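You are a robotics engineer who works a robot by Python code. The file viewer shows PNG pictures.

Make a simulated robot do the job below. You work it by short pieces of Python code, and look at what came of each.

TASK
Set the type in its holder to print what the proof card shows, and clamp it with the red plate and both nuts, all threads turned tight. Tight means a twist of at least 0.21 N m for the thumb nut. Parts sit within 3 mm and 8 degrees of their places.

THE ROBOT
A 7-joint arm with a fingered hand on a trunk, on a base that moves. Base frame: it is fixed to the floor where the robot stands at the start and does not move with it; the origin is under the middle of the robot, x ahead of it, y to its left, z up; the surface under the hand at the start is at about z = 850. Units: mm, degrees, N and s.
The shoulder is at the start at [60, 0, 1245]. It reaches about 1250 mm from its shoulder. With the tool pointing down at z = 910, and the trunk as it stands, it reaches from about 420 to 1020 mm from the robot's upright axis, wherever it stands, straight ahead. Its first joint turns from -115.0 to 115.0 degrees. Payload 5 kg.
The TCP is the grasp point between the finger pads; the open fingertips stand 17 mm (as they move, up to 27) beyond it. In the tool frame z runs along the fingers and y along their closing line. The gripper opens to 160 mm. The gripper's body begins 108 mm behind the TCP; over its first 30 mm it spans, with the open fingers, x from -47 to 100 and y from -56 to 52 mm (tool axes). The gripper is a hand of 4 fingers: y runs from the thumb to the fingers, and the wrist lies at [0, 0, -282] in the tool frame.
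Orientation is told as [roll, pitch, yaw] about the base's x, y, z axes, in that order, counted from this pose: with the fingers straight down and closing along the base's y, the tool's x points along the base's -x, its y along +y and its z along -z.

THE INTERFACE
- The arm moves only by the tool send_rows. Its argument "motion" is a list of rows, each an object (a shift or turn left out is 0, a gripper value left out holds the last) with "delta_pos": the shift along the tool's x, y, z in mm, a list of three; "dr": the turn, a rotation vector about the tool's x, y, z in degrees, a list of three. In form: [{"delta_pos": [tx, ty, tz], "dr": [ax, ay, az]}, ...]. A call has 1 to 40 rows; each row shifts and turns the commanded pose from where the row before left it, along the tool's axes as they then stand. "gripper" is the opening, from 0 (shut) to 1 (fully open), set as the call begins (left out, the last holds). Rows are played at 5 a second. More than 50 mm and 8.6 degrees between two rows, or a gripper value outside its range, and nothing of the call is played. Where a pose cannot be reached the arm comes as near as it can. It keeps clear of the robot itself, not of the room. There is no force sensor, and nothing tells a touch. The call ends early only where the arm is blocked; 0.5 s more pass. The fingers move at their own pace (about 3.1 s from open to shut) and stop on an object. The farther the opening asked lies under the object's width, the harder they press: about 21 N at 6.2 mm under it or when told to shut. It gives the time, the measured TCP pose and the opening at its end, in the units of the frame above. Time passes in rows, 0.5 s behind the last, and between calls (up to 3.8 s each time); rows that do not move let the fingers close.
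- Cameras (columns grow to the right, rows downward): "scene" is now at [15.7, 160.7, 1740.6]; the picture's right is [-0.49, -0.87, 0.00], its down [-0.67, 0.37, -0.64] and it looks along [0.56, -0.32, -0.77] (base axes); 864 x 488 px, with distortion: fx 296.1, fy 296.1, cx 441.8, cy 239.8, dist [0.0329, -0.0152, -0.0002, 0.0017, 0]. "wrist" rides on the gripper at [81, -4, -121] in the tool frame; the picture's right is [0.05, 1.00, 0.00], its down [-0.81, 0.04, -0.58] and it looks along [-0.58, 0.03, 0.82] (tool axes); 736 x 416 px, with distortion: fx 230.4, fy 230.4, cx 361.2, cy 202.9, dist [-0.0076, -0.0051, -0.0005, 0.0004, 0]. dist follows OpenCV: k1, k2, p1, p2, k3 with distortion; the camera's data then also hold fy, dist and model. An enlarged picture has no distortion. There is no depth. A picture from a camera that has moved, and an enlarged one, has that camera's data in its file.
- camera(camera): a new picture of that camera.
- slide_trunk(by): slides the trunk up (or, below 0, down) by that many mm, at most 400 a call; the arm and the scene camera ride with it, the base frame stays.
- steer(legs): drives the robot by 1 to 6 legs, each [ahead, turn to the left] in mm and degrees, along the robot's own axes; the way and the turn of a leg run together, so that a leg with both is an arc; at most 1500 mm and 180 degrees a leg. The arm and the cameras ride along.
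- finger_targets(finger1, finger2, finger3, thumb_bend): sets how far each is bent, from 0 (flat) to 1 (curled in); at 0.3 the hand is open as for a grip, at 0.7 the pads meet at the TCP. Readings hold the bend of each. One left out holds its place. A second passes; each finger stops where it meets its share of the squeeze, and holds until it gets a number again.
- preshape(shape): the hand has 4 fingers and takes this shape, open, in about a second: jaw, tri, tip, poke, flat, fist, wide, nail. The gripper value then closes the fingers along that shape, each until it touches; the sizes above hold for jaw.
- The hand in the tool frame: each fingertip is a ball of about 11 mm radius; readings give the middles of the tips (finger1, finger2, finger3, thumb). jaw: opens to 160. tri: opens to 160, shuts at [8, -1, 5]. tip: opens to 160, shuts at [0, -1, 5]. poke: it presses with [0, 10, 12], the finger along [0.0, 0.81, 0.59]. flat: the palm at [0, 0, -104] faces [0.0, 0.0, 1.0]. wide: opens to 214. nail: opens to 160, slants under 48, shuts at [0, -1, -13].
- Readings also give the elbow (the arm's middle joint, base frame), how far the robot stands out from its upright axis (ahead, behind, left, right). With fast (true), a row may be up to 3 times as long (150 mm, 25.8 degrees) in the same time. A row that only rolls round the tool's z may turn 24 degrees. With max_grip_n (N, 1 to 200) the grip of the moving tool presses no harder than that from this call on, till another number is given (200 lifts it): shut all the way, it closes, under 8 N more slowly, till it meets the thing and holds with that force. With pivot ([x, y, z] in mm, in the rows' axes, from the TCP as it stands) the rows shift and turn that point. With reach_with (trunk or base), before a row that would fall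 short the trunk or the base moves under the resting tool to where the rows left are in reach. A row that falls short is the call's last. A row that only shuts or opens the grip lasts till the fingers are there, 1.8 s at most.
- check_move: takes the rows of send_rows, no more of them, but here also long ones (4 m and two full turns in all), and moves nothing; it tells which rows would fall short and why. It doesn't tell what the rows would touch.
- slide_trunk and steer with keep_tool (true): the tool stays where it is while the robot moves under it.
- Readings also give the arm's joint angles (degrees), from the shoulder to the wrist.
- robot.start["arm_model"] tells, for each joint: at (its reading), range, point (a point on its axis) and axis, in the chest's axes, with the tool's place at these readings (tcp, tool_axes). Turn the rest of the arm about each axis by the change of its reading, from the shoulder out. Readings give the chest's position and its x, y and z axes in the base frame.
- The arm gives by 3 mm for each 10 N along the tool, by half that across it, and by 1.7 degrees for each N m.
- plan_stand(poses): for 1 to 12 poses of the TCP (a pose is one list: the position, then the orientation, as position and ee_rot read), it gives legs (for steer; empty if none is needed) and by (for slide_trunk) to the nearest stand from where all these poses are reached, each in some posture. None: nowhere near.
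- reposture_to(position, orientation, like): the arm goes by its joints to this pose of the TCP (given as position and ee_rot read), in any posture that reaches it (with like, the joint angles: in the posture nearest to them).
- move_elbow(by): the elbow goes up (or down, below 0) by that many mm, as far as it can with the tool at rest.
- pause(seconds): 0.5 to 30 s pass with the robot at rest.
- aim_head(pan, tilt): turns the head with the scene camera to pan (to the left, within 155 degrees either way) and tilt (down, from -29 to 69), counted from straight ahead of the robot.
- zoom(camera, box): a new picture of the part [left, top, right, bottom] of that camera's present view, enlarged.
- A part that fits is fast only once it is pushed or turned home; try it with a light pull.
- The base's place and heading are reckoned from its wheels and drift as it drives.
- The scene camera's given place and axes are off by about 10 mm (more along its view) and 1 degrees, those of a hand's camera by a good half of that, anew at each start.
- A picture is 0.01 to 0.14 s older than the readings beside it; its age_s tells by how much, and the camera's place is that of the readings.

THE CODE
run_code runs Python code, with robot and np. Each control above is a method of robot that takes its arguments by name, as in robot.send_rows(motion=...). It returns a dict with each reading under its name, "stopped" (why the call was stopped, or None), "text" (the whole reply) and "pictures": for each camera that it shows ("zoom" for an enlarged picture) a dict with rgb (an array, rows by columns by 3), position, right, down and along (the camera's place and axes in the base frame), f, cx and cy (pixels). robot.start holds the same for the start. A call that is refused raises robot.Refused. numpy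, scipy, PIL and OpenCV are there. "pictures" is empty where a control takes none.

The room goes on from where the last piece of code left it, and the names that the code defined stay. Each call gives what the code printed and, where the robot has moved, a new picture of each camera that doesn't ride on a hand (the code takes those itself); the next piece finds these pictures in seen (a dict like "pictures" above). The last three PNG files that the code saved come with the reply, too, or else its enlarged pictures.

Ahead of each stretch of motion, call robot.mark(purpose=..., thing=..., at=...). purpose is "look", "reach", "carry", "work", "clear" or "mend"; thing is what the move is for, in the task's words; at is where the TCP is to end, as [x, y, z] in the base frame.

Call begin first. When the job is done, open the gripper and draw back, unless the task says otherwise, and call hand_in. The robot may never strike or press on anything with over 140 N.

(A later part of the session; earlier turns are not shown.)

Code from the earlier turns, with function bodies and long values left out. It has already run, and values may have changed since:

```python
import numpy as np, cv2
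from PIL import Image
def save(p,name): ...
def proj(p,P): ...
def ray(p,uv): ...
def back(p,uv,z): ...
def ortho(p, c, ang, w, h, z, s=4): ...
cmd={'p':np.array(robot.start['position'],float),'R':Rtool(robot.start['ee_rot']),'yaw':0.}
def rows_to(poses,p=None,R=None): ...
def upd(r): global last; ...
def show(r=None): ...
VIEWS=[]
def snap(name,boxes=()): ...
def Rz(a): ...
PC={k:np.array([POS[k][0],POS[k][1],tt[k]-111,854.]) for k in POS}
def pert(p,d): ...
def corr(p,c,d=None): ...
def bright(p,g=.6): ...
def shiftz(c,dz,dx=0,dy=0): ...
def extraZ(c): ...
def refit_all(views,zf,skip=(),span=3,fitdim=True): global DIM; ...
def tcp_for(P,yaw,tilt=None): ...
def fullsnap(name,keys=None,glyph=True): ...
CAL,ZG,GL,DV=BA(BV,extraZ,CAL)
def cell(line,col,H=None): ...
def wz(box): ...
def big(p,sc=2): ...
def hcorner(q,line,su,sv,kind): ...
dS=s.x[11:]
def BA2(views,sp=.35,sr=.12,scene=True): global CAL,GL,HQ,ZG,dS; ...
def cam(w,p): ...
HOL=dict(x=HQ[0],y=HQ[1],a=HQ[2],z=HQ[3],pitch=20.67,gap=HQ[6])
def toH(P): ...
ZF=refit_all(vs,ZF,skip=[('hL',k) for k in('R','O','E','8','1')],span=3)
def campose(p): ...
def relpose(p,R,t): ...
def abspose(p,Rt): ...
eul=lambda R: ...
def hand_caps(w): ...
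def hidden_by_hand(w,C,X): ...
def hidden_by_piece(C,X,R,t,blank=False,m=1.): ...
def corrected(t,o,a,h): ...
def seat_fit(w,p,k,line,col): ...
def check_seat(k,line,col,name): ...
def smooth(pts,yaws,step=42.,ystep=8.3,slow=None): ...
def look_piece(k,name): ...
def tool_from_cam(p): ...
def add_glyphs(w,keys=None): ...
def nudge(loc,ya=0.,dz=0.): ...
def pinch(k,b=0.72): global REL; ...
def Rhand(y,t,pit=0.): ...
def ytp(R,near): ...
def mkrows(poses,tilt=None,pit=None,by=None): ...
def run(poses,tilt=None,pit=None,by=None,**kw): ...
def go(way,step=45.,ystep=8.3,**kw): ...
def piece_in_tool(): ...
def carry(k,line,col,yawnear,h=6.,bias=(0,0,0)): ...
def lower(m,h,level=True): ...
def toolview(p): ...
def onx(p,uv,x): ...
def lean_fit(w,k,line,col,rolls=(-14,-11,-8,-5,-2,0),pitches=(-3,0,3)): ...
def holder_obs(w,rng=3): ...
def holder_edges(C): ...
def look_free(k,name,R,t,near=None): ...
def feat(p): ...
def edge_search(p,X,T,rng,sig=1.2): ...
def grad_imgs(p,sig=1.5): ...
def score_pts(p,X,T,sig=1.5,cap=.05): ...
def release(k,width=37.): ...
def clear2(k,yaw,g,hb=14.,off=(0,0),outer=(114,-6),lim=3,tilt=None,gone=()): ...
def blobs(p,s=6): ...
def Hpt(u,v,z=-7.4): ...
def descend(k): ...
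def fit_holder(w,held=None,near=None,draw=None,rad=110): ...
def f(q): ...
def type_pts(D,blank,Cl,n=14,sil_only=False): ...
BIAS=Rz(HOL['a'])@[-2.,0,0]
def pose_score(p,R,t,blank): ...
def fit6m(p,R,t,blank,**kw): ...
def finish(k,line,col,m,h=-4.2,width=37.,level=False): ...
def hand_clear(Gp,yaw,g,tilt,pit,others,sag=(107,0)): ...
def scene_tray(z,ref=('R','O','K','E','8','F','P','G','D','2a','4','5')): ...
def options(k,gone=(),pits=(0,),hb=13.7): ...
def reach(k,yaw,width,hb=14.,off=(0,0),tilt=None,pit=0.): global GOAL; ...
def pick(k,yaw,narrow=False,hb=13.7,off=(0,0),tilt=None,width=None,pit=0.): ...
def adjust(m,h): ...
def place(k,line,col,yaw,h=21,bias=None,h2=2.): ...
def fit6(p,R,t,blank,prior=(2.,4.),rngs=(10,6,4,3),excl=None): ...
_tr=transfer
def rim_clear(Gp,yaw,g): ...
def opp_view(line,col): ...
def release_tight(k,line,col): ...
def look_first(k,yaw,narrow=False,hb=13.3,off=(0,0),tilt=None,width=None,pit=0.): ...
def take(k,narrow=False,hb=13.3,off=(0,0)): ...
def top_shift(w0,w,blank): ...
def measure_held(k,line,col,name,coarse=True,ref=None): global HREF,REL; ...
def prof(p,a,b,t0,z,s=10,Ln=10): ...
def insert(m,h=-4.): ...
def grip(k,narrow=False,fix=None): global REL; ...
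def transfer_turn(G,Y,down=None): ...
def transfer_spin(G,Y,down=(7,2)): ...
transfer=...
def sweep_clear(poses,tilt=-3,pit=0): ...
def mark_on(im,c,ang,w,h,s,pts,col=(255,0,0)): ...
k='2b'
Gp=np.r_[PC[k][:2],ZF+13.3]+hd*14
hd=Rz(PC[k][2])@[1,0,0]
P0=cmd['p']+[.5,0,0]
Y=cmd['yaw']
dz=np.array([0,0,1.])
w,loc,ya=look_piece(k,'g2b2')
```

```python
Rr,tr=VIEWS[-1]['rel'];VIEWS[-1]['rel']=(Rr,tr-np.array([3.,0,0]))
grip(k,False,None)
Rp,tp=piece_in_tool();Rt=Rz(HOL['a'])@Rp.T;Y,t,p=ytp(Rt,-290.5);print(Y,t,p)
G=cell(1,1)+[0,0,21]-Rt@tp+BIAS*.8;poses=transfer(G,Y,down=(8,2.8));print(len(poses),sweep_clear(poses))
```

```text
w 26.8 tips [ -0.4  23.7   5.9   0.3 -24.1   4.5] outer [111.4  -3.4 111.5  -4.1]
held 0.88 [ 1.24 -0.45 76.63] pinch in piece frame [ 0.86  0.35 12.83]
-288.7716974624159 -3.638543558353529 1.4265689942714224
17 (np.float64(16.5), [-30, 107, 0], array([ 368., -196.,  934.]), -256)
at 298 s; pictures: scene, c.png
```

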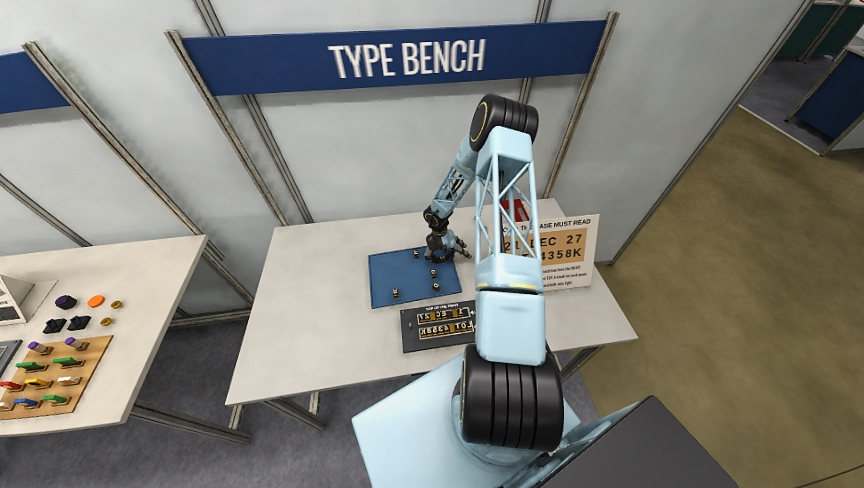

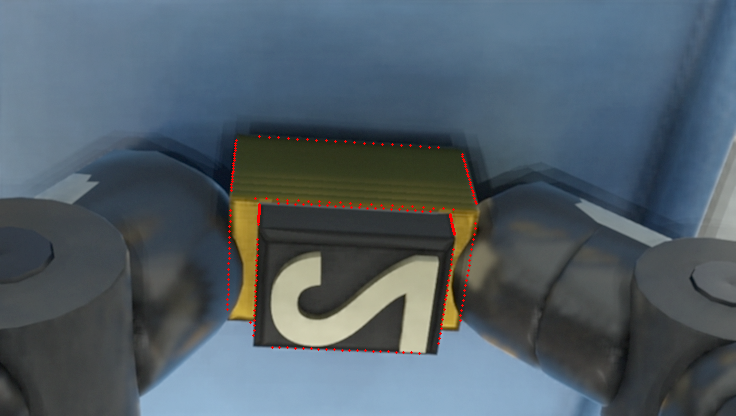

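```python
CARD=np.array([[429,-286,856],[292,-629,856],[437,-783,1082],[581,-371,1082.]])
a_,b_=np.meshgrid(np.linspace(0,1,60),np.linspace(0,1,40));a_=a_.reshape(-1,1);b_=b_.reshape(-1,1)
CP=(CARD[0]*(1-a_)+CARD[1]*a_)*(1-b_)+(CARD[3]*(1-a_)+CARD[2]*a_)*b_
from scipy.spatial import cKDTree
CT=cKDTree(CP)
HANDP=[([s*30,y_,z_],12) for s in(-1,1) for y_,z_ in((107,0),(124,-14),(100,-45),(75,-75))]+[([81,0,-121],35),([81,0,-150],35),([0,0,-140],60),([0,0,-210],55),([0,0,-282],60),([0,-50,-60],18)]
def card_clear(poses,tilt=-3,pit=0,H=None):
    worst=(1e9,)
    for P,Y in poses:
        R=Rhand(Y,tilt,pit)
        for q,r_ in (H or HANDP):
            Q=P+R@np.array(q,float);d=CT.query(Q)[0]-r_
            if d<worst[0]: worst=(round(d,1),q,np.round(Q),round(Y))
    return worst
print(card_clear(poses))
def bowed(bow):
    def f(G,Y,**kw):
        ps=_tr(G,Y,**kw);A=cmd['p'][:2];B=np.array(G)[:2];out=[]
        for P,y in ps:
            s=np.clip((P[:2]-A)@(B-A)/((B-A)@(B-A)),0,1);out.append((P+np.r_[bow,0]*np.sin(np.pi*s),y))
        return out
    return f
for b in(30,50,70):
    ps=bowed([-.15*b,b])(G,Y,down=(8,2.8));print(b,card_clear(ps),sweep_clear(ps),max(np.linalg.norm(ps[i+1][0]-ps[i][0]) for i in range(len(ps)-1)))
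```

```text
(-3.7, [30, 124, -14], array([ 484., -313.,  948.]), -232)
30 (21.4, [30, 124, -14], array([ 522., -304.,  948.]), -224) (np.float64(12.8), [30, 107, 0], array([ 349., -219.,  934.]), -264) 29.765324213706233
50 (30.8, [30, 124, -14], array([ 520., -289.,  948.]), -224) (np.float64(10.2), [30, 107, 0], array([ 376., -215.,  934.]), -256) 30.636298971936572
70 (42.5, [30, 124, -14], array([ 518., -273.,  948.]), -224) (np.float64(15.2), [30, 107, 0], array([ 374., -200.,  934.]), -256) 32.47141478739817
at 298 s; pictures: none, as the robot has not moved
```

```python
transfer=bowed([-9,60])
try: m=place('2b',1,1,-290.5,h=21)
finally: transfer=_tr
```

```text
goal [ 404.77 -187.79  912.56] -288.8 -3.6 1.4
t 301.8 pos [407.2, -190.4, 914.6] rot [3.7, 1.6, 71.5] w 26.7 stopped None | cmd [ 404.77 -187.79  912.56] -288.77
p2b off [-0.2  -3.2  22.07] ang [-0.91  0.5   0.17] score 0.92  slip 0.46 | d [-0.82  0.48 -0.2   0.13  0.03 -0.01] n131 v52 txt7(0.3px) 0.23
t 303.2 pos [407.7, -188.8, 892.8] rot [3.7, 1.6, 71.5] w 26.7 stopped None | cmd [ 406.08 -184.86  892.5 ] -288.94
p2b_1 off [-0.07 -0.97  1.72] ang [-0.9   0.5   0.24] score 0 shift [0 0] cc 0.91 slip 0.0 | d [-0.42  0.71 -1.17  0.2  -0.05 -0.05] n129 v44 txt10(0.4px) 0.21
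at 303 s; pictures: scene, a.png
```

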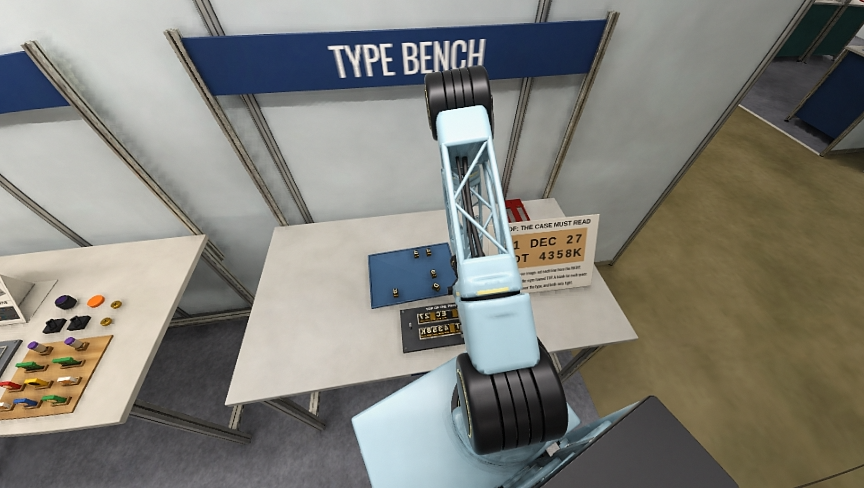

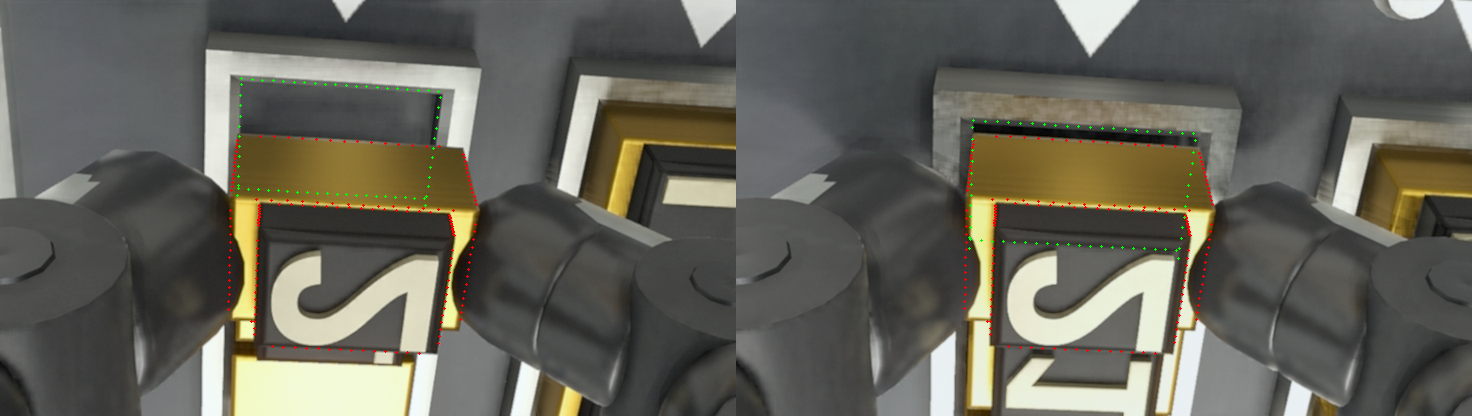

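```python
m=(m[0],m[1]*[1,.55,1],m[2])
x=finish('2b',1,1,m,h=-3.7,width=34.5)
k='D';print(PC[k]);hd=Rz(PC[k][2])@[1,0,0]
for s in(0,2,5): print(s,rim_clear(np.r_[PC[k][:2],ZF+13.3]+hd*s,PC[k][2]+90,18.3),hand_clear(np.r_[PC[k][:2],ZF+13.3]+hd*s,PC[k][2]+90,18.3,-3,0,['P','G','F','R']))
```

```text
t 303.9 pos [407.7, -185.9, 887.0] rot [3.7, 1.6, 71.5] w 26.6 stopped None | cmd [ 406.34 -184.39  887.08] -288.94
[-0.4, 23.7, 5.9] [0.3, -24.1, 4.5]
i2b off [ 0.2   0.19 -4.17] ang [-0.92  0.36  0.21] score 0 shift [2 0] cc 0.87 slip 0.27 | d [ 0.06 -0.72 -0.44  0.03 -0.08 -0.07] n132 v46 txt9(0.3px) 0.26
t 305.1 pos [408.0, -185.9, 887.2] rot [3.6, 1.6, 71.4] w 34.2 stopped None | cmd [ 406.34 -184.39  887.08] -288.94
[0.4, 28.8, 5.7] [0.1, -29.5, 3.7]
s2b seat du dv dz yaw [ 0.14 -0.25  0.52  0.09] score 0.98 e 0.46 | d [ 0.24 -0.7  -0.51  0.02 -0.06 -0.06] n136 v44 txt9(0.3px)
[ 558.01 -145.74   30.6   857.28]
0 {'finger': 0.5, 'thumb': 37.4} {}
2 {'finger': 1.6, 'thumb': 38.8} {}
5 {'finger': 3.3, 'thumb': 40.7} {}
at 305 s; pictures: scene, a.png, s.png
```

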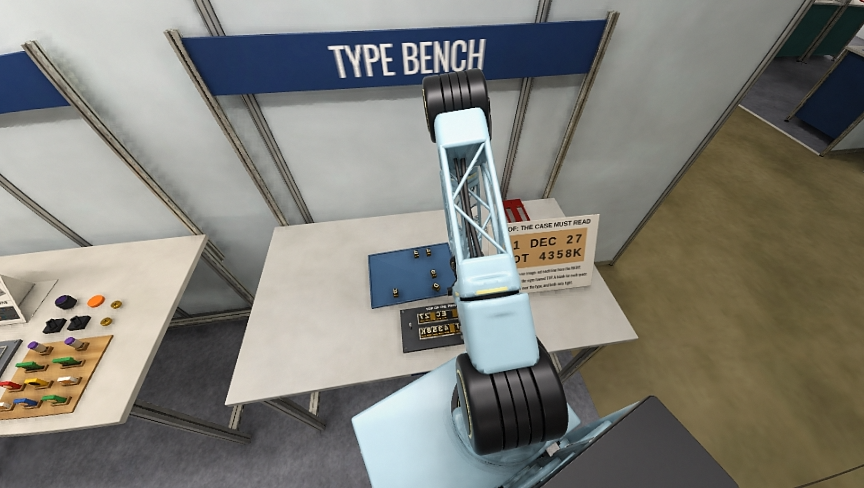

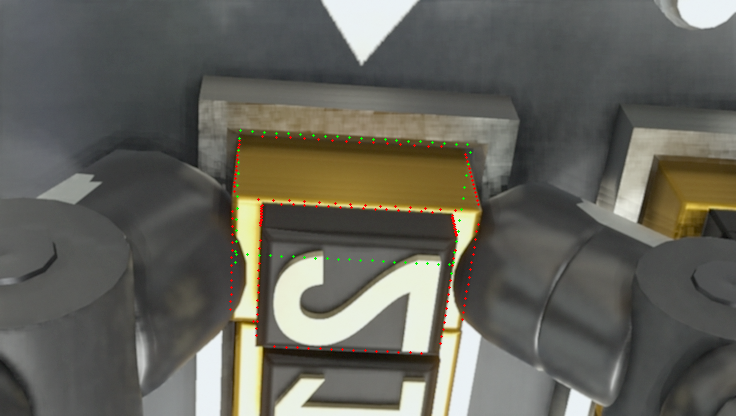

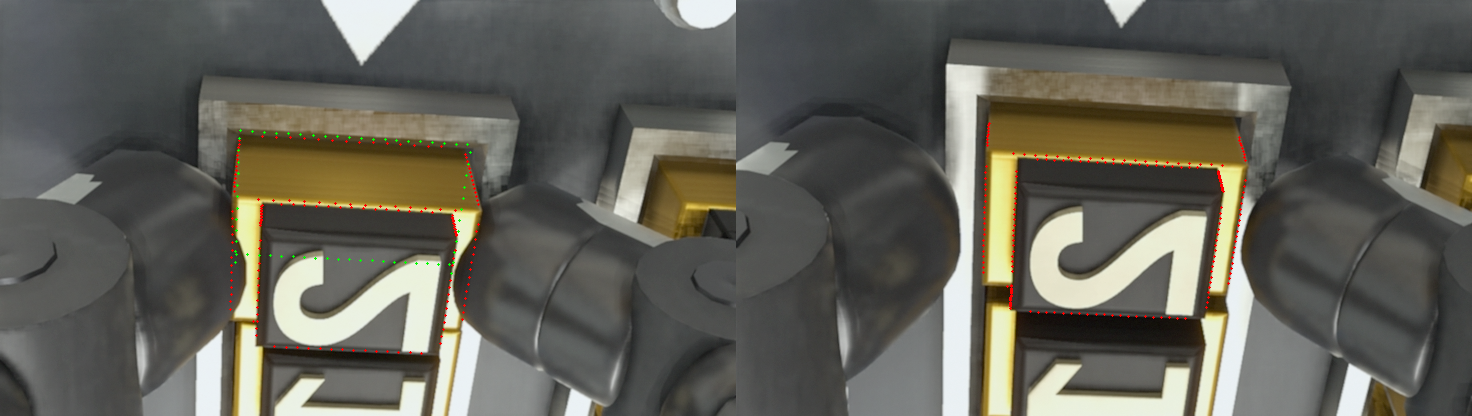

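```python
Yd=PC['D'][2]+90-360;ps=transfer(np.r_[PC['D'][:2],ZF+13.3+5+27],Yd,down=(7,2));c1,c2=card_clear(ps),sweep_clear(ps);print(c1,c2)
assert c1[0]>15 and c2[0]>7
look_first('D',Yd,hb=13.3,off=(2,0),width=36.)
```

```text
(60.6, [30, 124, -14], array([ 467., -234.,  923.]), -239) (np.float64(14.1), [30, 107, 0], array([ 379., -206.,  934.]), -264)
t 307.6 pos [559.9, -145.9, 903.7] rot [3.1, 0.2, 120.5] w 35.5 stopped None | cmd [ 557.98 -144.67  902.77] -239.4
piece [ 557.34 -144.98  856.91] [ 0.57 -0.28 30.65] score 0.96 moved [-0.67  0.76 -0.37] | to go [ -1.02   3.05 -28.58] 0.3
at 308 s; pictures: scene, g.png
```

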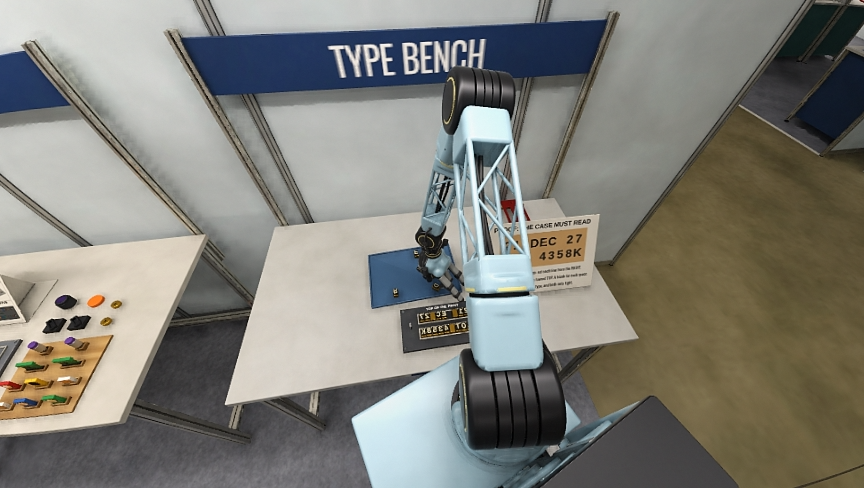

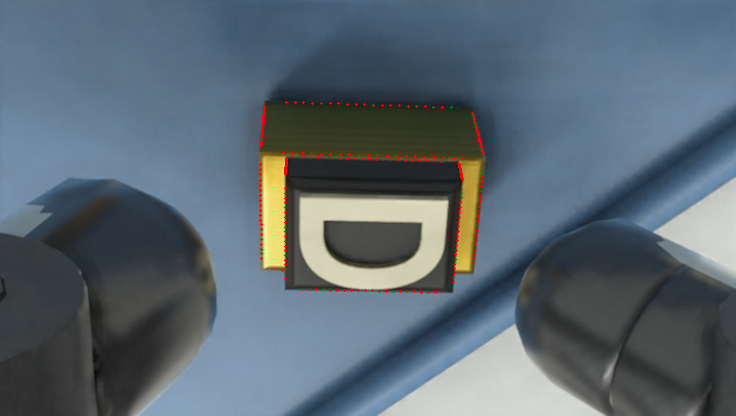

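```python
take('D',hb=13.3,off=(2,0))
Rp,tp=piece_in_tool();Rt=Rz(HOL['a'])@Rp.T;Y,t,p=ytp(Rt,-290.5)
G=cell(1,4)+[0,0,21]-Rt@tp+BIAS*.8;ps=transfer(G,Y,down=(8,2.8));c1,c2=card_clear(ps),sweep_clear(ps);print(c1,c2)
assert c1[0]>15 and c2[0]>7
m=place('D',1,4,-290.5,h=21,bias=BIAS*.8+Rz(HOL['a'])@[0,1.2,0])
```

```text
t 308.8 pos [559.7, -142.0, 874.4] rot [3.0, 0.2, 121.0] w 35.5 stopped None | cmd [ 556.96 -141.61  874.47] -239.13
gD piece [ 557.95 -144.37  857.77] [ 0.93 -0.42 30.7 ] score 0.93 0.4 | vs pinch (tool xyz) [-0.38  1.83 -0.85] yaw -0.2
error [-1.73 -0.59 -0.25]
w 28.2 tips [ -0.4  23.    4.8   0.1 -24.6   2.6] outer [110.4  -3.7 111.1  -4.1]
held 0.89 [ 1.11 -0.01 30.69] pinch in piece frame [-0.03 -0.03 13.03]
(58.9, [30, 124, -14], array([ 467., -231.,  902.]), -239) (np.float64(39.0), [30, 124, -14], array([ 387., -186.,  948.]), -261)
goal [ 425.87 -128.81  912.76] -290.4 -3.1 1.2
t 313.3 pos [426.8, -130.7, 914.0] rot [2.8, 1.4, 69.7] w 28.2 stopped None | cmd [ 425.87 -128.81  912.76] -290.41
pD off [ 0.12 -1.97 21.6 ] ang [-1.07  0.18  0.15] score 0.91  slip 0.47 | d [ 1.01  0.12 -0.23  0.13  0.03  0.04] n190 v52 txt6(0.5px) 0.15
t 314.6 pos [427.3, -129.2, 891.9] rot [2.8, 1.5, 69.8] w 28.2 stopped None | cmd [ 426.46 -126.93  893.16] -290.57
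pD_1 off [ 0.02 -0.31  1.66] ang [-1.1   0.18  0.12] score 0 shift [0 0] cc 0.93 slip 0.0 | d [ 0.4  -0.11 -0.23  0.12  0.07 -0.15] n196 v52 txt5(0.8px) 0.16
at 315 s; pictures: scene, g.png, c.png, a.png
```

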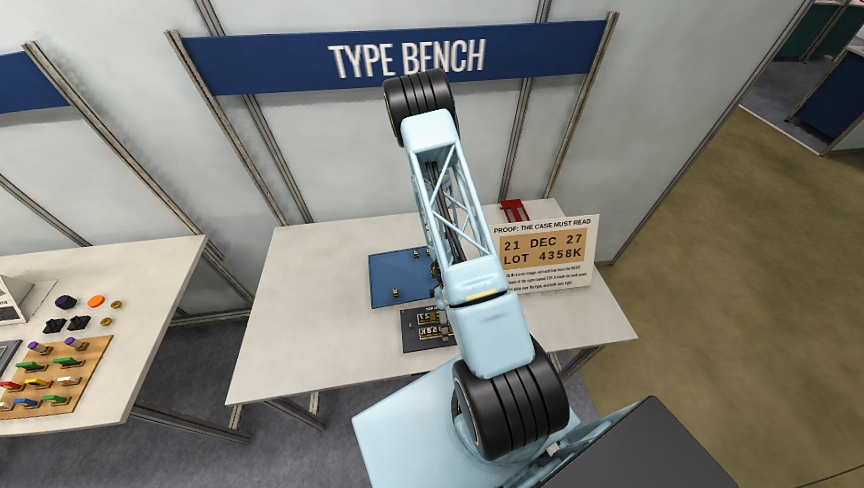

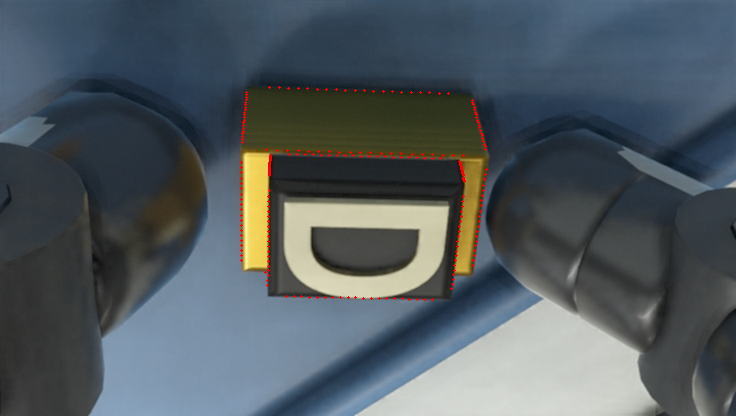

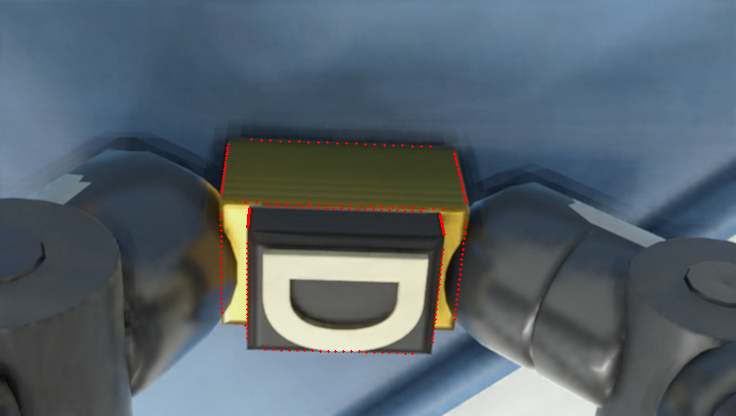

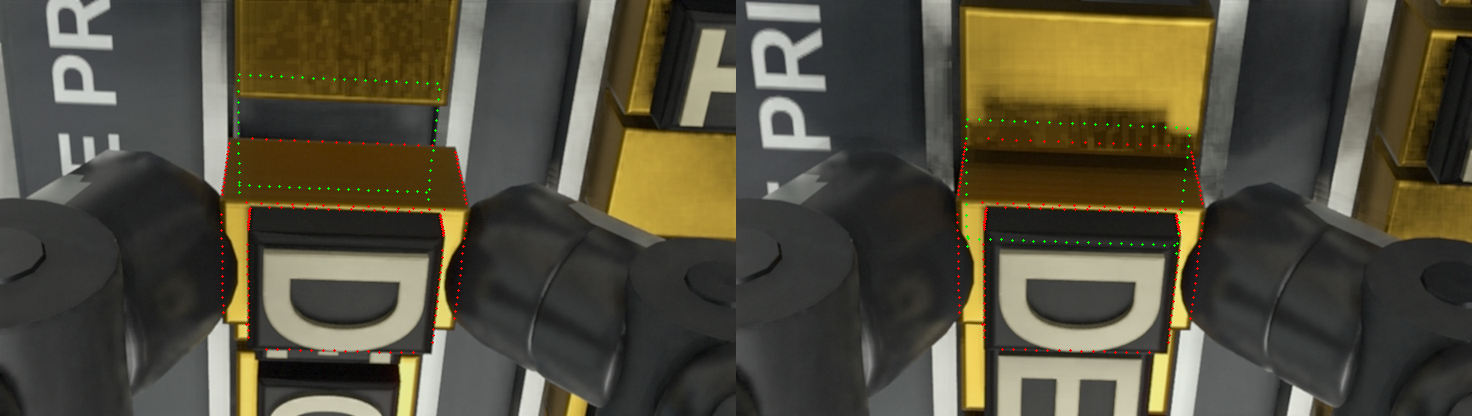

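```python
m=(m[0],m[1]*[1,.2,1],m[2])
x=finish('D',1,4,m,h=-3.7,width=34.5)
zp=robot.zoom(camera='scene',box=[450,180,594,261])['pictures']['zoom'];save(zp,'z.png');print(zp['position'],last['joints'] if 'joints' in last else last.keys())
```

```text
t 315.4 pos [428.5, -129.3, 889.5] rot [2.8, 1.3, 69.7] w 28.2 stopped None | cmd [ 426.45 -126.86  887.8 ] -290.57
[-0.6, 22.8, 6.5] [0.1, -24.6, 2.6]
iD off [ 0.02 -0.3  -3.11] ang [-1.06  0.17  0.11] score 0 shift [0 0] cc 0.94 slip 0.0 | d [ 0.54  0.73  0.54  0.14  0.04 -0.  ] n198 v52 txt5(0.9px) 0.15
t 316.8 pos [428.5, -129.3, 889.7] rot [2.8, 1.5, 69.7] w 33.9 stopped None | cmd [ 426.45 -126.86  887.8 ] -290.57
[0.0, 27.8, 5.8] [-0.5, -29.3, 4.0]
sD seat du dv dz yaw [-0.21  0.02 -0.31 -0.05] score 0.98 e 0.31 | d [ 0.52  0.81  0.53  0.09  0.06 -0.  ] n204 v52 txt6(0.8px)
[  15.8  160.8 1891. ] dict_keys(['stopped', 'text', 'clock', 'position', 'ee_rot', 'grip_width', 'shape', 'bend', 'fingertips', 'joint angles', 'elbow', "joints allow a turn about the tool's z of", 'trunk travel left (down, up)', 'robot x, y, heading', 'stands out', 'chest position', 'chest axes', 'head pan, tilt', 'pictures'])
at 317 s; pictures: scene, a.png, s.png, z.png
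```

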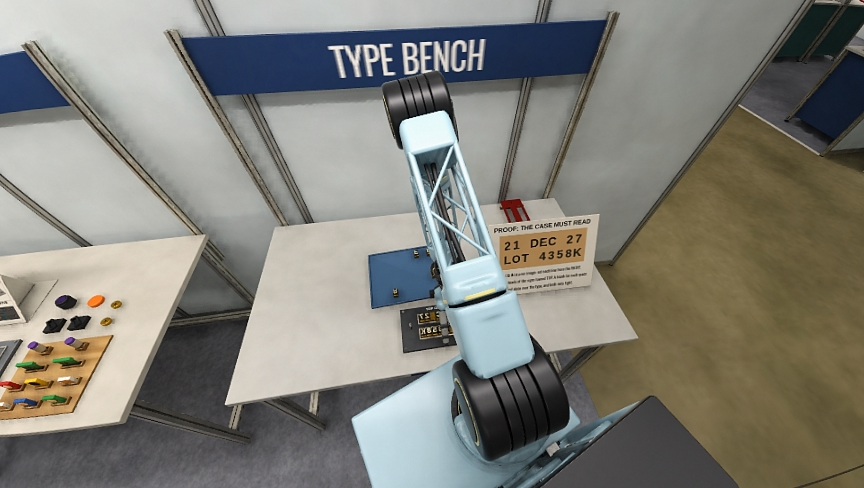

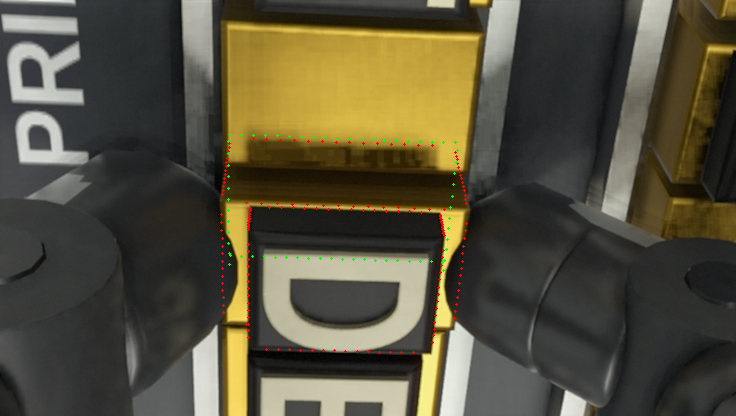

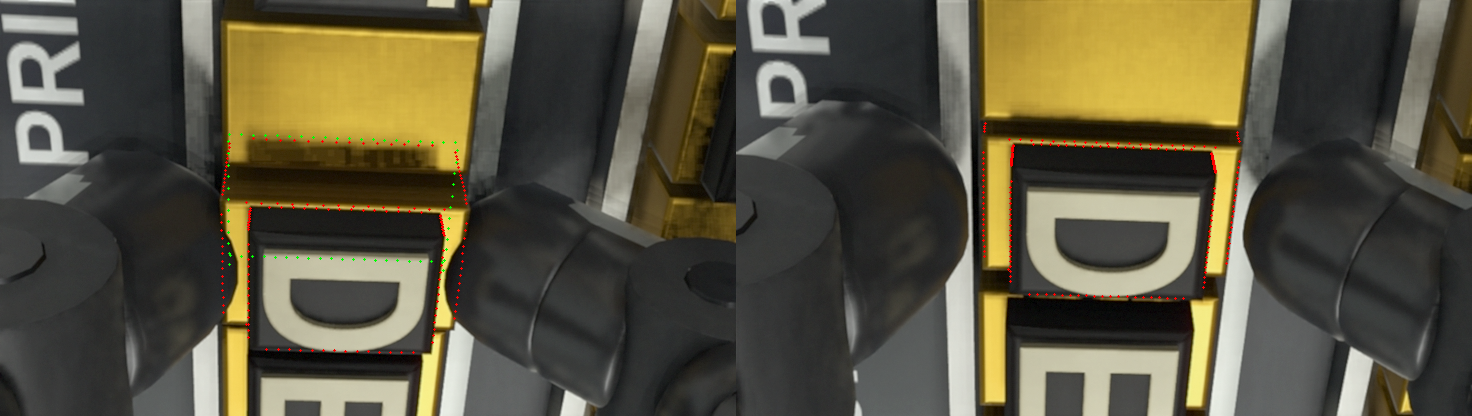

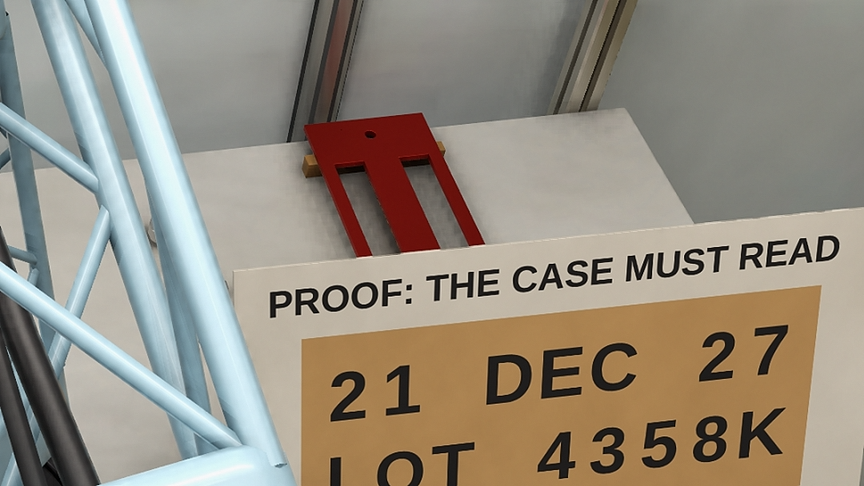

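```python
print(last['text'])
ZP=zp;pp=pert(zp,dS)
for z in(870,880,890):
    print(z,back(pp,[[304,125],[423,113],[370,134],[334,164],[365,161],[399,157],[430,154],[357,256],[485,244]],z)[:,:2].round(1).tolist())
print('rest',back(pp,[[305,177],[323,174],[445,160]],854))
c=[]
for v in VIEWS:
    p=corr(v['full'],CAL);Pq=np.array([780,-640,875.]);d=(Pq-p['position'])@p['along'];uv=proj(p,Pq)[0]
    if d>50 and 10<uv[0]<726 and 5<uv[1]<410: c.append((v['name'],p['position'].round(),uv.round()))
for x in c: print(x)
```

```text
clock: 316.8
position: [428.5, -129.3, 889.7]
ee_rot: [2.8, 1.5, 69.7]
grip_width: 33.9
shape: tip
bend: [0.15, 0.62, 0.15, 0.62]
fingertips: [[30.1, 109.8, -3.0], [0.0, 27.8, 5.8], [-30.2, 108.6, -3.0], [-0.5, -29.3, 4.0]]
joint angles: [9.8, 57.5, -8.5, 133.1, 140.7, 9.5, 44.6]
elbow: [496.5, -82.2, 1625.6]
joints allow a turn about the tool's z of: [150.0, -280.0]
trunk travel left (down, up): [-750.0, 240.0]
robot x, y, heading: [0.4, 3.9, -0.0]
stands out: [579.0, 310.0, 350.0, 350.0]
chest position: [-0.3, 0.2, 1395.5]
chest axes: [[1.0, 0.0, -0.0001], [0.0, 1.0, 0.0], [0.0001, 0.0, 1.0]]
head pan, tilt: [-29.3, 49.9]
870 [[842.3, -674.9], [805.1, -773.5], [806.2, -717.2], [791.6, -668.1], [781.9, -693.0], [772.0, -720.9], [762.2, -746.0], [698.1, -619.6], [658.8, -717.7]]
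880 [[834.3, -667.0], [797.4, -764.5], [798.5, -708.8], [784.0, -660.2], [774.4, -684.8], [764.6, -712.5], [754.9, -737.4], [691.4, -612.2], [652.5, -709.3]]
890 [[826.2, -659.0], [789.7, -755.6], [790.7, -700.4], [776.4, -652.2], [766.9, -676.7], [757.2, -704.1], [747.6, -728.7], [684.7, -604.7], [646.2, -700.8]]
rest [[ 802.92 -649.75  854.  ]
 [ 798.48 -665.22  854.  ]
 [ 761.93 -766.38  854.  ]]
('v1', array([ 570., -103., 1177.]), array([141., 263.]))
('v1b', array([ 570., -102., 1176.]), array([139., 263.]))
('pL0', array([ 281., -141., 1037.]), array([206., 401.]))
('mL4', array([391., -60., 983.]), array([639., 290.]))
('mL5', array([392., -50., 968.]), array([631., 274.]))
('mL6', array([391., -49., 962.]), array([632., 277.]))
('sL3', array([391., -49., 962.]), array([632., 277.]))
('hC', array([ 855.,    1., 1021.]), array([680., 329.]))
('gC', array([851.,   3., 992.]), array([701., 346.]))
('cC', array([851.,   2., 992.]), array([702., 346.]))
('pC', array([ 466.,  -24., 1019.]), array([609., 369.]))
('pC1', array([ 462.,  -22., 1013.]), array([614., 372.]))
('iC', array([ 460.,  -23., 1005.]), array([619., 376.]))
('sC', array([ 461.,  -22., 1005.]), array([618., 377.]))
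('hb2', array([ 641.,  -75., 1022.]), array([128., 376.]))
('gb2', array([637., -73., 991.]), array([124., 402.]))
('cb2', array([637., -72., 991.]), array([124., 402.]))
('pb21', array([ 342., -123., 1006.]), array([176., 391.]))
('p7', array([ 394.,  -14., 1020.]), array([ 98., 409.]))
('h1', array([ 734.,  -46., 1022.]), array([156., 387.]))
('g1', array([734., -43., 995.]), array([148., 408.]))
('c1', array([734., -42., 995.]), array([148., 408.]))
('hO', array([ 564.,  106., 1020.]), array([111., 407.]))
('pO', array([ 383.,  -81., 1032.]), array([667., 341.]))
('pO_1', array([ 381.,  -79., 1013.]), array([678., 353.]))
('iO', array([ 382.,  -78., 1007.]), array([680., 356.]))
('sO', array([ 382.,  -78., 1008.]), array([680., 356.]))
('hb3', array([ 749.,  127., 1001.]), array([593., 325.]))
('gb3', array([749., 128., 974.]), array([609., 338.]))
('cb3', array([750., 129., 974.]), array([610., 339.]))
('pb3', array([ 482.,   19., 1011.]), array([582., 321.]))
('pb3_1', array([482.,  21., 992.]), array([584., 330.]))
('ib3', array([481.,  21., 988.]), array([585., 333.]))
('sb3', array([481.,  21., 988.]), array([585., 333.]))
('p2a', array([ 480.,   17., 1032.]), array([593., 374.]))
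('p2a_1', array([ 477.,   18., 1011.]), array([605., 383.]))
('i2a', array([ 478.,   19., 1007.]), array([606., 385.]))
('s2a', array([ 479.,   19., 1007.]), array([606., 385.]))
('h5', array([ 752., -176., 1022.]), array([486., 356.]))
('g5', array([ 748., -177.,  995.]), array([500., 373.]))
('c5', array([ 748., -176.,  991.]), array([501., 377.]))
('hK', array([ 683.,   87., 1021.]), array([136., 405.]))
('pK', array([ 430.,   56., 1025.]), array([610., 372.]))
('pK_1', array([ 430.,   57., 1013.]), array([615., 378.]))
('iK', array([ 429.,   59., 1006.]), array([618., 382.]))
('sK', array([ 429.,   59., 1006.]), array([618., 382.]))
('pE', array([ 457.,  -41., 1029.]), array([612., 357.]))
('pE_1', array([ 456.,  -38., 1010.]), array([621., 369.]))
('pE_2', array([ 456.,  -38., 1010.]), array([621., 369.]))
('iE', array([ 457.,  -39., 1004.]), array([624., 372.]))
('sE', array([ 457.,  -39., 1004.]), array([624., 372.]))
('p8', array([ 424.,   36., 1030.]), array([621., 373.]))
('p8_1', array([ 423.,   36., 1013.]), array([625., 379.]))
('i8', array([ 423.,   36., 1006.]), array([630., 383.]))
('s8', array([ 423.,   36., 1006.]), array([630., 383.]))
('hb1', array([ 593.,  -64., 1019.]), array([111., 381.]))
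('gb1', array([595., -62., 993.]), array([112., 405.]))
('cb1', array([595., -62., 993.]), array([112., 404.]))
('pb1', array([ 396.,  -42., 1030.]), array([651., 353.]))
('pb1_1', array([ 396.,  -40., 1014.]), array([663., 361.]))
('ib1', array([ 396.,  -40., 1008.]), array([665., 366.]))
('sb1', array([ 396.,  -40., 1008.]), array([665., 365.]))
('h3n', array([ 452., -195., 1021.]), array([108., 370.]))
('g3n', array([ 454., -193.,  998.]), array([ 92., 386.]))
('r3', array([ 506., -209.,  998.]), array([ 71., 369.]))
('p3', array([ 411.,   -2., 1031.]), array([633., 361.]))
('p3_1', array([ 409.,   -2., 1011.]), array([643., 373.]))
('i3', array([ 409.,   -1., 1006.]), array([646., 377.]))
('s3', array([ 410.,   -0., 1005.]), array([646., 376.]))
('p4', array([ 401.,  -25., 1032.]), array([644., 356.]))
('p4_1', array([ 400.,  -24., 1012.]), array([654., 368.]))
('i4', array([ 401.,  -23., 1007.]), array([656., 371.]))
('s4', array([ 401.,  -23., 1007.]), array([656., 371.]))
at 317 s; pictures: none, as the robot has not moved
```

```python
def V(n,i=-1): return [v for v in VIEWS if v['name']==n][i]
ims=[]
for n in('v1b','h5','hC'):
    p=corr(V(n)['full'],CAL);ims.append(ortho(p,(720,-600),0,400,440,880,s=1.5))
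print([ (v['name'],len(v['z'])) for v in VIEWS[:3]])
Image.fromarray(np.hstack(ims)).save('a.png')
Image.fromarray(np.hstack([V('v1b')['full']['rgb'],V('h5')['full']['rgb']])).save('b.png')
```

```text
[('v1', 0), ('v1b', 1), ('hL', 0)]
at 317 s; pictures: a.png, b.png
```

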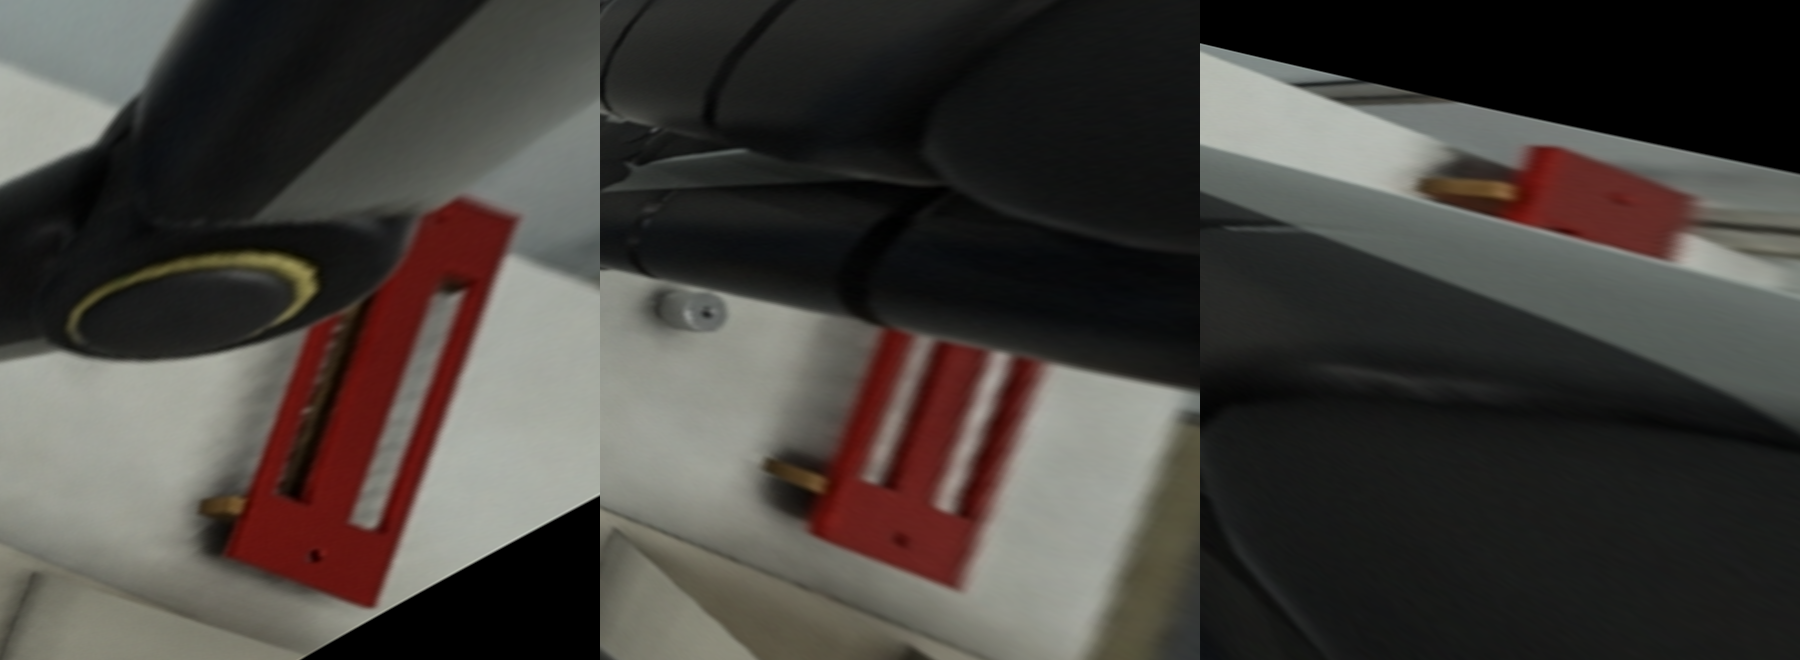

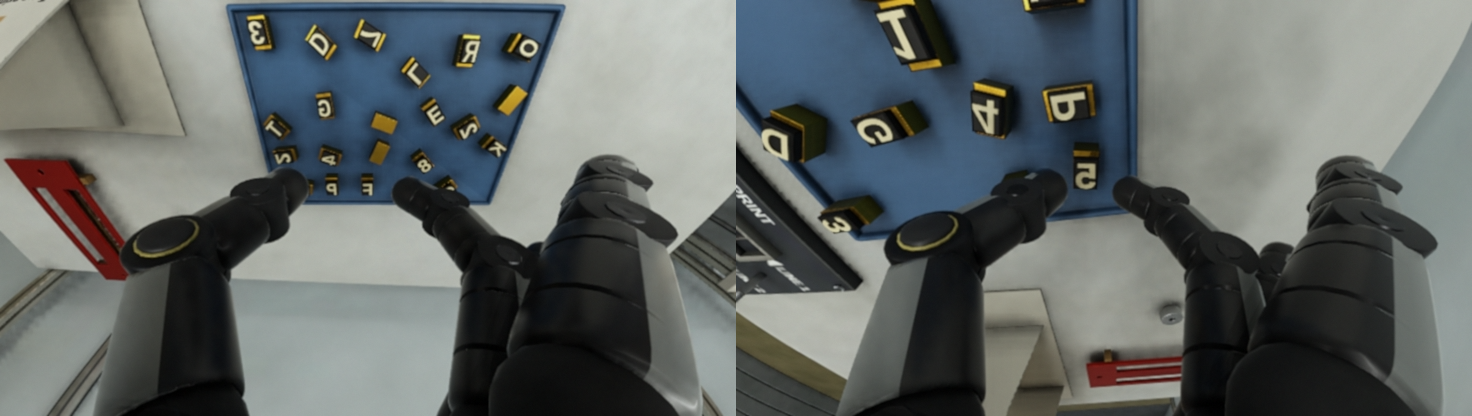

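```python
def o2p(p,c,ang,w,h,z,s,px):
    a=np.radians(ang); up=np.array([np.cos(a),np.sin(a),0]); rt=np.array([np.sin(a),-np.cos(a),0]);px=np.atleast_2d(px).astype(float)
    return proj(p,np.array([c[0],c[1],z])+((px[:,:1]-w*s/2)/s)*rt-((px[:,1:]-h*s/2)/s)*up)
p1=corr(V('v1b')['full'],CAL);p5=corr(V('h5')['full'],CAL);pC=corr(V('hC')['full'],CAL)
f=lambda p,px:o2p(p,(720,-600),0,400,440,880,1.5,px)[0]
def tri2(obs):
    A=np.zeros((3,3));b=np.zeros(3)
    for p,uv in obs:
        v=ray(p,[uv])[0];v=v/np.linalg.norm(v);M=np.eye(3)-np.outer(v,v);A+=M;b+=M@p['position']
    X=np.linalg.solve(A,b);return X,[round(float(np.linalg.norm(proj(p,X)[0]-uv)),1) for p,uv in obs]
for n,obs in (('far right',[(pp,[423,113]),(p1,f(p1,[520,217])),(pC,f(pC,[498,200]))]),('far hole',[(pp,[370,134]),(p1,f(p1,[442,215])),(pC,f(pC,[420,199]))]),
   ('near hole',[(p1,f(p1,[315,555])),(p5,f(p5,[301,541]))]),('near right',[(p1,f(p1,[376,606])),(p5,f(p5,[362,590]))])):
    X,e=tri2(obs);print(n,X,e,toH(X)[0])
print('table far edge',toH(back(pp,[[180,154],[625,108],[694,224]],854)))
print(robot.start['arm_model'])
```

```text
far right [ 803.96 -771.6   870.89] [0.9, 1.3, 1.1] [ 605.24 -488.51   -2.64]
far hole [ 804.65 -715.23  871.52] [0.6, 1.0, 1.0] [ 586.09 -435.49   -2.01]
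near hole [ 570.08 -623.28  872.35] [0.1, 0.1] [ 334.18 -431.71   -1.18]
near right [ 535.28 -666.46  871.92] [0.3, 0.3] [ 316.75 -484.37   -1.61]
table far edge [[ 604.16 -277.32  -19.53]
 [ 603.99 -676.14  -19.53]
 [ 460.97 -676.48  -19.53]]
{'at': [44.19, 18.4, 15.52, 109.6, -5.99, 52.77, -115.8], 'range': [[-112.0, 112.0], [-18.0, 155.0], [-147.0, 147.0], [2.0, 147.0], [-164.0, 164.0], [-115.0, 115.0], [-172.0, 172.0]], 'point': [[59.9, 0.1, -99.9], [59.9, 0.1, 0.1], [93.8, -32.9, 142.2], [209.3, -129.0, 460.6], [336.5, -195.4, 405.7], [561.3, -303.7, 216.2], [561.3, -303.7, 146.2]], 'axis': [[0.0001, -0.0001, -1.0], [0.697, 0.7171, 0.0], [0.2263, -0.2199, 0.9489], [0.4895, 0.8679, 0.0844], [0.7174, -0.3459, -0.6047], [0.4351, 0.9004, 0.0013], [0.0009, 0.001, -1.0]], 'slides': [False, False, False, False, False, False, False], 'tcp': [561.5, -303.5, -65.5], 'tool_axes': [[-1.0, -0.0001, -0.0009], [-0.0001, 1.0, 0.001], [0.0009, 0.001, -1.0]]}
at 317 s; pictures: none, as the robot has not moved
```

```python
from scipy.interpolate import PchipInterpolator, CubicSpline
def HP(u,v,z): return np.r_[Hpt(u,v)[:2],z]
def curve(way,Y,step=45.,ystep=8.3,yr=(0,1),ease=.5,p0=None,y0=None):
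    p0=cmd['p'] if p0 is None else p0;y0=cmd['yaw'] if y0 is None else y0
    W=np.array([p0]+[np.array(w,float) for w in way]);d=np.r_[0,np.cumsum(np.linalg.norm(np.diff(W,axis=0),axis=1))]
    D=PchipInterpolator(d,W)(np.linspace(0,d[-1],600));L=np.r_[0,np.cumsum(np.linalg.norm(np.diff(D,axis=0),axis=1))]
    for n in range(2,200):
        s=np.linspace(0,1,n+1);e=s-ease*np.sin(2*np.pi*s)/(2*np.pi);P=np.c_[[np.interp(e*L[-1],L,D[:,i]) for i in range(3)]].T
        f=np.clip((s-yr[0])/(yr[1]-yr[0]),0,1);f=f-.3*np.sin(2*np.pi*f)/(2*np.pi);Ys=y0+(Y-y0)*f
        if np.linalg.norm(np.diff(P,axis=0),axis=1).max()<=step and abs(np.diff(Ys)).max()<=ystep: break
    return [(P[i],Ys[i]) for i in range(1,n+1)]
u0,v0=toH(cmd['p'])[0][:2]
for Y in(-381.4,-201.4):
    ps=[(cmd['p']+[0,0,8],cmd['yaw']),(cmd['p']+[0,0,24],cmd['yaw'])];ps+=curve([HP(u0+25,v0,945),HP(240,-30,1000),HP(420,-170,1010),HP(460,-433,965)],Y,step=49,ease=.3,p0=ps[-1][0],yr=(0,.9))
    L,rows=mkrows(ps,0,0,(2,len(ps)));print(Y,len(ps),card_clear(ps),sweep_clear(ps),robot.check_move(motion=rows)['text'])
```

```text
-381.4 22 (40.9, [81, 0, -121], array([ 635., -344., 1129.]), -343) (np.float64(91.8), [0, 20, 6], array([ 407., -120.,  891.]), -291) every row is in reach
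fingertips at the last pose, as now bent (base frame): [[701.0, -557.0, 971.0], [699.0, -645.0, 962.0], [757.0, -579.0, 971.0], [678.0, -698.0, 964.0]]
-201.4 22 (20.1, [30, 124, -14], array([ 582., -352., 1026.]), -246) (np.float64(67.3), [30, 107, 0], array([ 374., -161.,  969.]), -279) every row is in reach
fingertips at the last pose, as now bent (base frame): [[677.0, -784.0, 971.0], [679.0, -696.0, 962.0], [621.0, -762.0, 971.0], [699.0, -643.0, 964.0]]
at 317 s; pictures: scene
```

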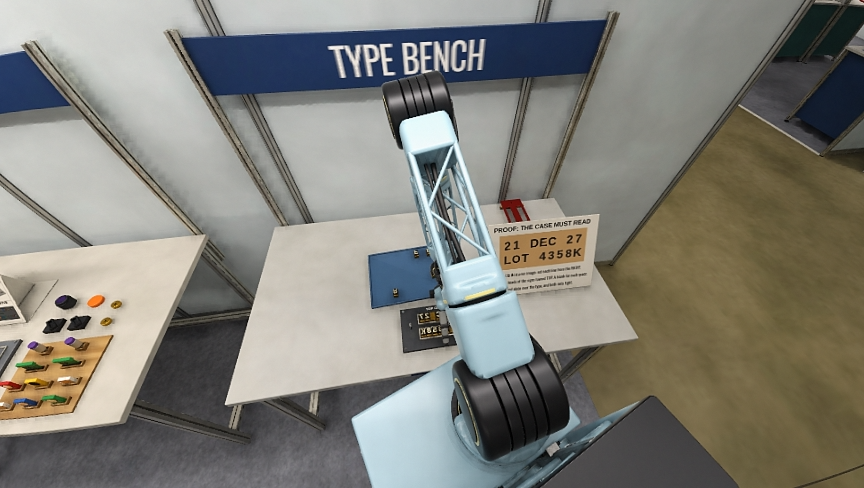

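```python
def chk(way,tilt=0):
    rows=rows_to([(np.array(P,float),Rhand(Y,tilt,0)) for P,Y in way]);return robot.check_move(motion=rows)['text']
for Y,Ye in((-381.4,-290.5),(-381.4,-470.5),(-201.4,-110.5),(-201.4,-290.5)):
    y0=cmd['yaw']
    way=[(HP(u0+25,v0,945),y0),(HP(240,-30,1000),(y0+Y)/2),(HP(420,-170,1010),Y),(HP(460,-433,965),Y),(HP(460,-433,871),Y),(HP(460,-433,930),Y),(HP(440,-100,940),Y),(HP(260,40,950),(Y+Ye)/2),(HP(0,0,950),Ye),(HP(0,0,890),Ye)]
    print(Y,Ye,chk(way))
```

```text
-381.4 -290.5 every row is in reach
fingertips at the last pose, as now bent (base frame): [[297.0, -93.0, 893.0], [385.0, -94.0, 884.0], [318.0, -37.0, 893.0], [438.0, -114.0, 887.0]]
-381.4 -470.5 would fall short: row 9, 10 (row 9: joint 5, 7 at its end (1 is at the shoulder); short by 161.0 mm and 28.0 degrees; another posture of the arm reaches the last pose; with reach_with the robot looks for a place from which the rows are in reach)
fingertips at the last pose, as now bent (base frame): [[524.0, -114.0, 894.0], [436.0, -113.0, 885.0], [503.0, -170.0, 894.0], [383.0, -94.0, 886.0]]
-201.4 -110.5 every row is in reach
fingertips at the last pose, as now bent (base frame): [[524.0, -114.0, 894.0], [436.0, -113.0, 885.0], [503.0, -170.0, 894.0], [383.0, -94.0, 886.0]]
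-201.4 -290.5 every row is in reach
fingertips at the last pose, as now bent (base frame): [[297.0, -93.0, 893.0], [385.0, -94.0, 884.0], [318.0, -37.0, 893.0], [438.0, -114.0, 887.0]]
at 317 s; pictures: scene
```

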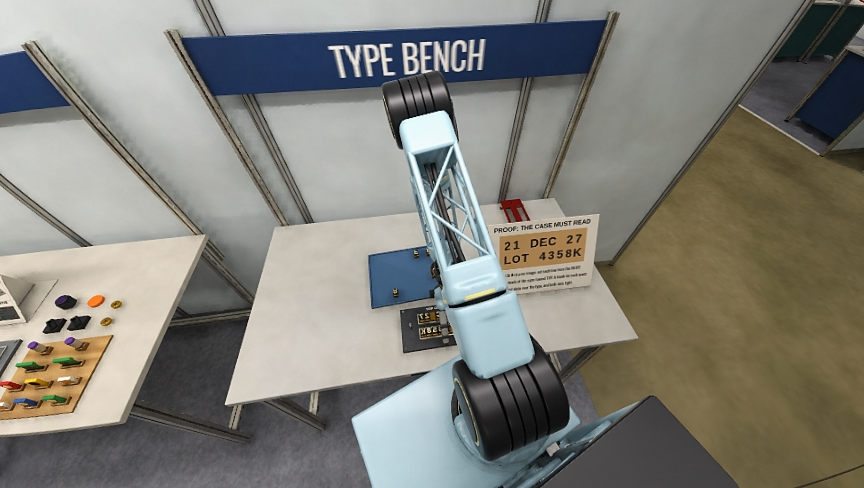

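```python
Y=-201.4
ps0=[(cmd['p']+[0,0,8],cmd['yaw']),(cmd['p']+[0,0,24],cmd['yaw'])]
ps=curve([HP(u0+25,v0+3,945),HP(250,-5,990),HP(430,-150,995),HP(460,-433,955)],Y,step=49,ease=.3,p0=ps0[-1][0],yr=(0,.85))
print(len(ps),card_clear(ps),sweep_clear(ps));assert card_clear(ps)[0]>35
robot.mark(purpose="clear",thing="type D",at=ps[1][0].tolist())
run(ps0+ps[:2])
robot.mark(purpose="reach",thing="red plate",at=HP(460,-433,874).tolist())
run(ps[2:],0,0,by=(0,12),gripper=1.)
upd(robot.preshape(shape='jaw'));show();print(last['fingertips'],last['joint angles'])
w=snap('hP');save(w['full'],'a.png')
zs=robot.zoom(camera='scene',box=[385,290,505,358])['pictures']['zoom'];save(zs,'z.png')
```

```text
21 (45.9, [30, 124, -14], array([ 591., -320., 1013.]), -245) (np.float64(70.2), [30, 107, 0], array([ 377., -154.,  966.]), -279)
t 323.4 pos [689.0, -670.2, 958.4] rot [0.2, 0.2, 158.5] w 159.9 stopped None | cmd [ 687.45 -668.64  955.  ] -201.4
[[29.9, 89.5, 9.9], [-0.1, 91.0, 6.8], [-30.6, 93.6, 5.9], [0.5, -93.1, 3.6]] [60.7, 85.9, 45.0, 40.6, 129.3, -65.8, -98.9]
at 323 s; pictures: scene, a.png, z.png
```

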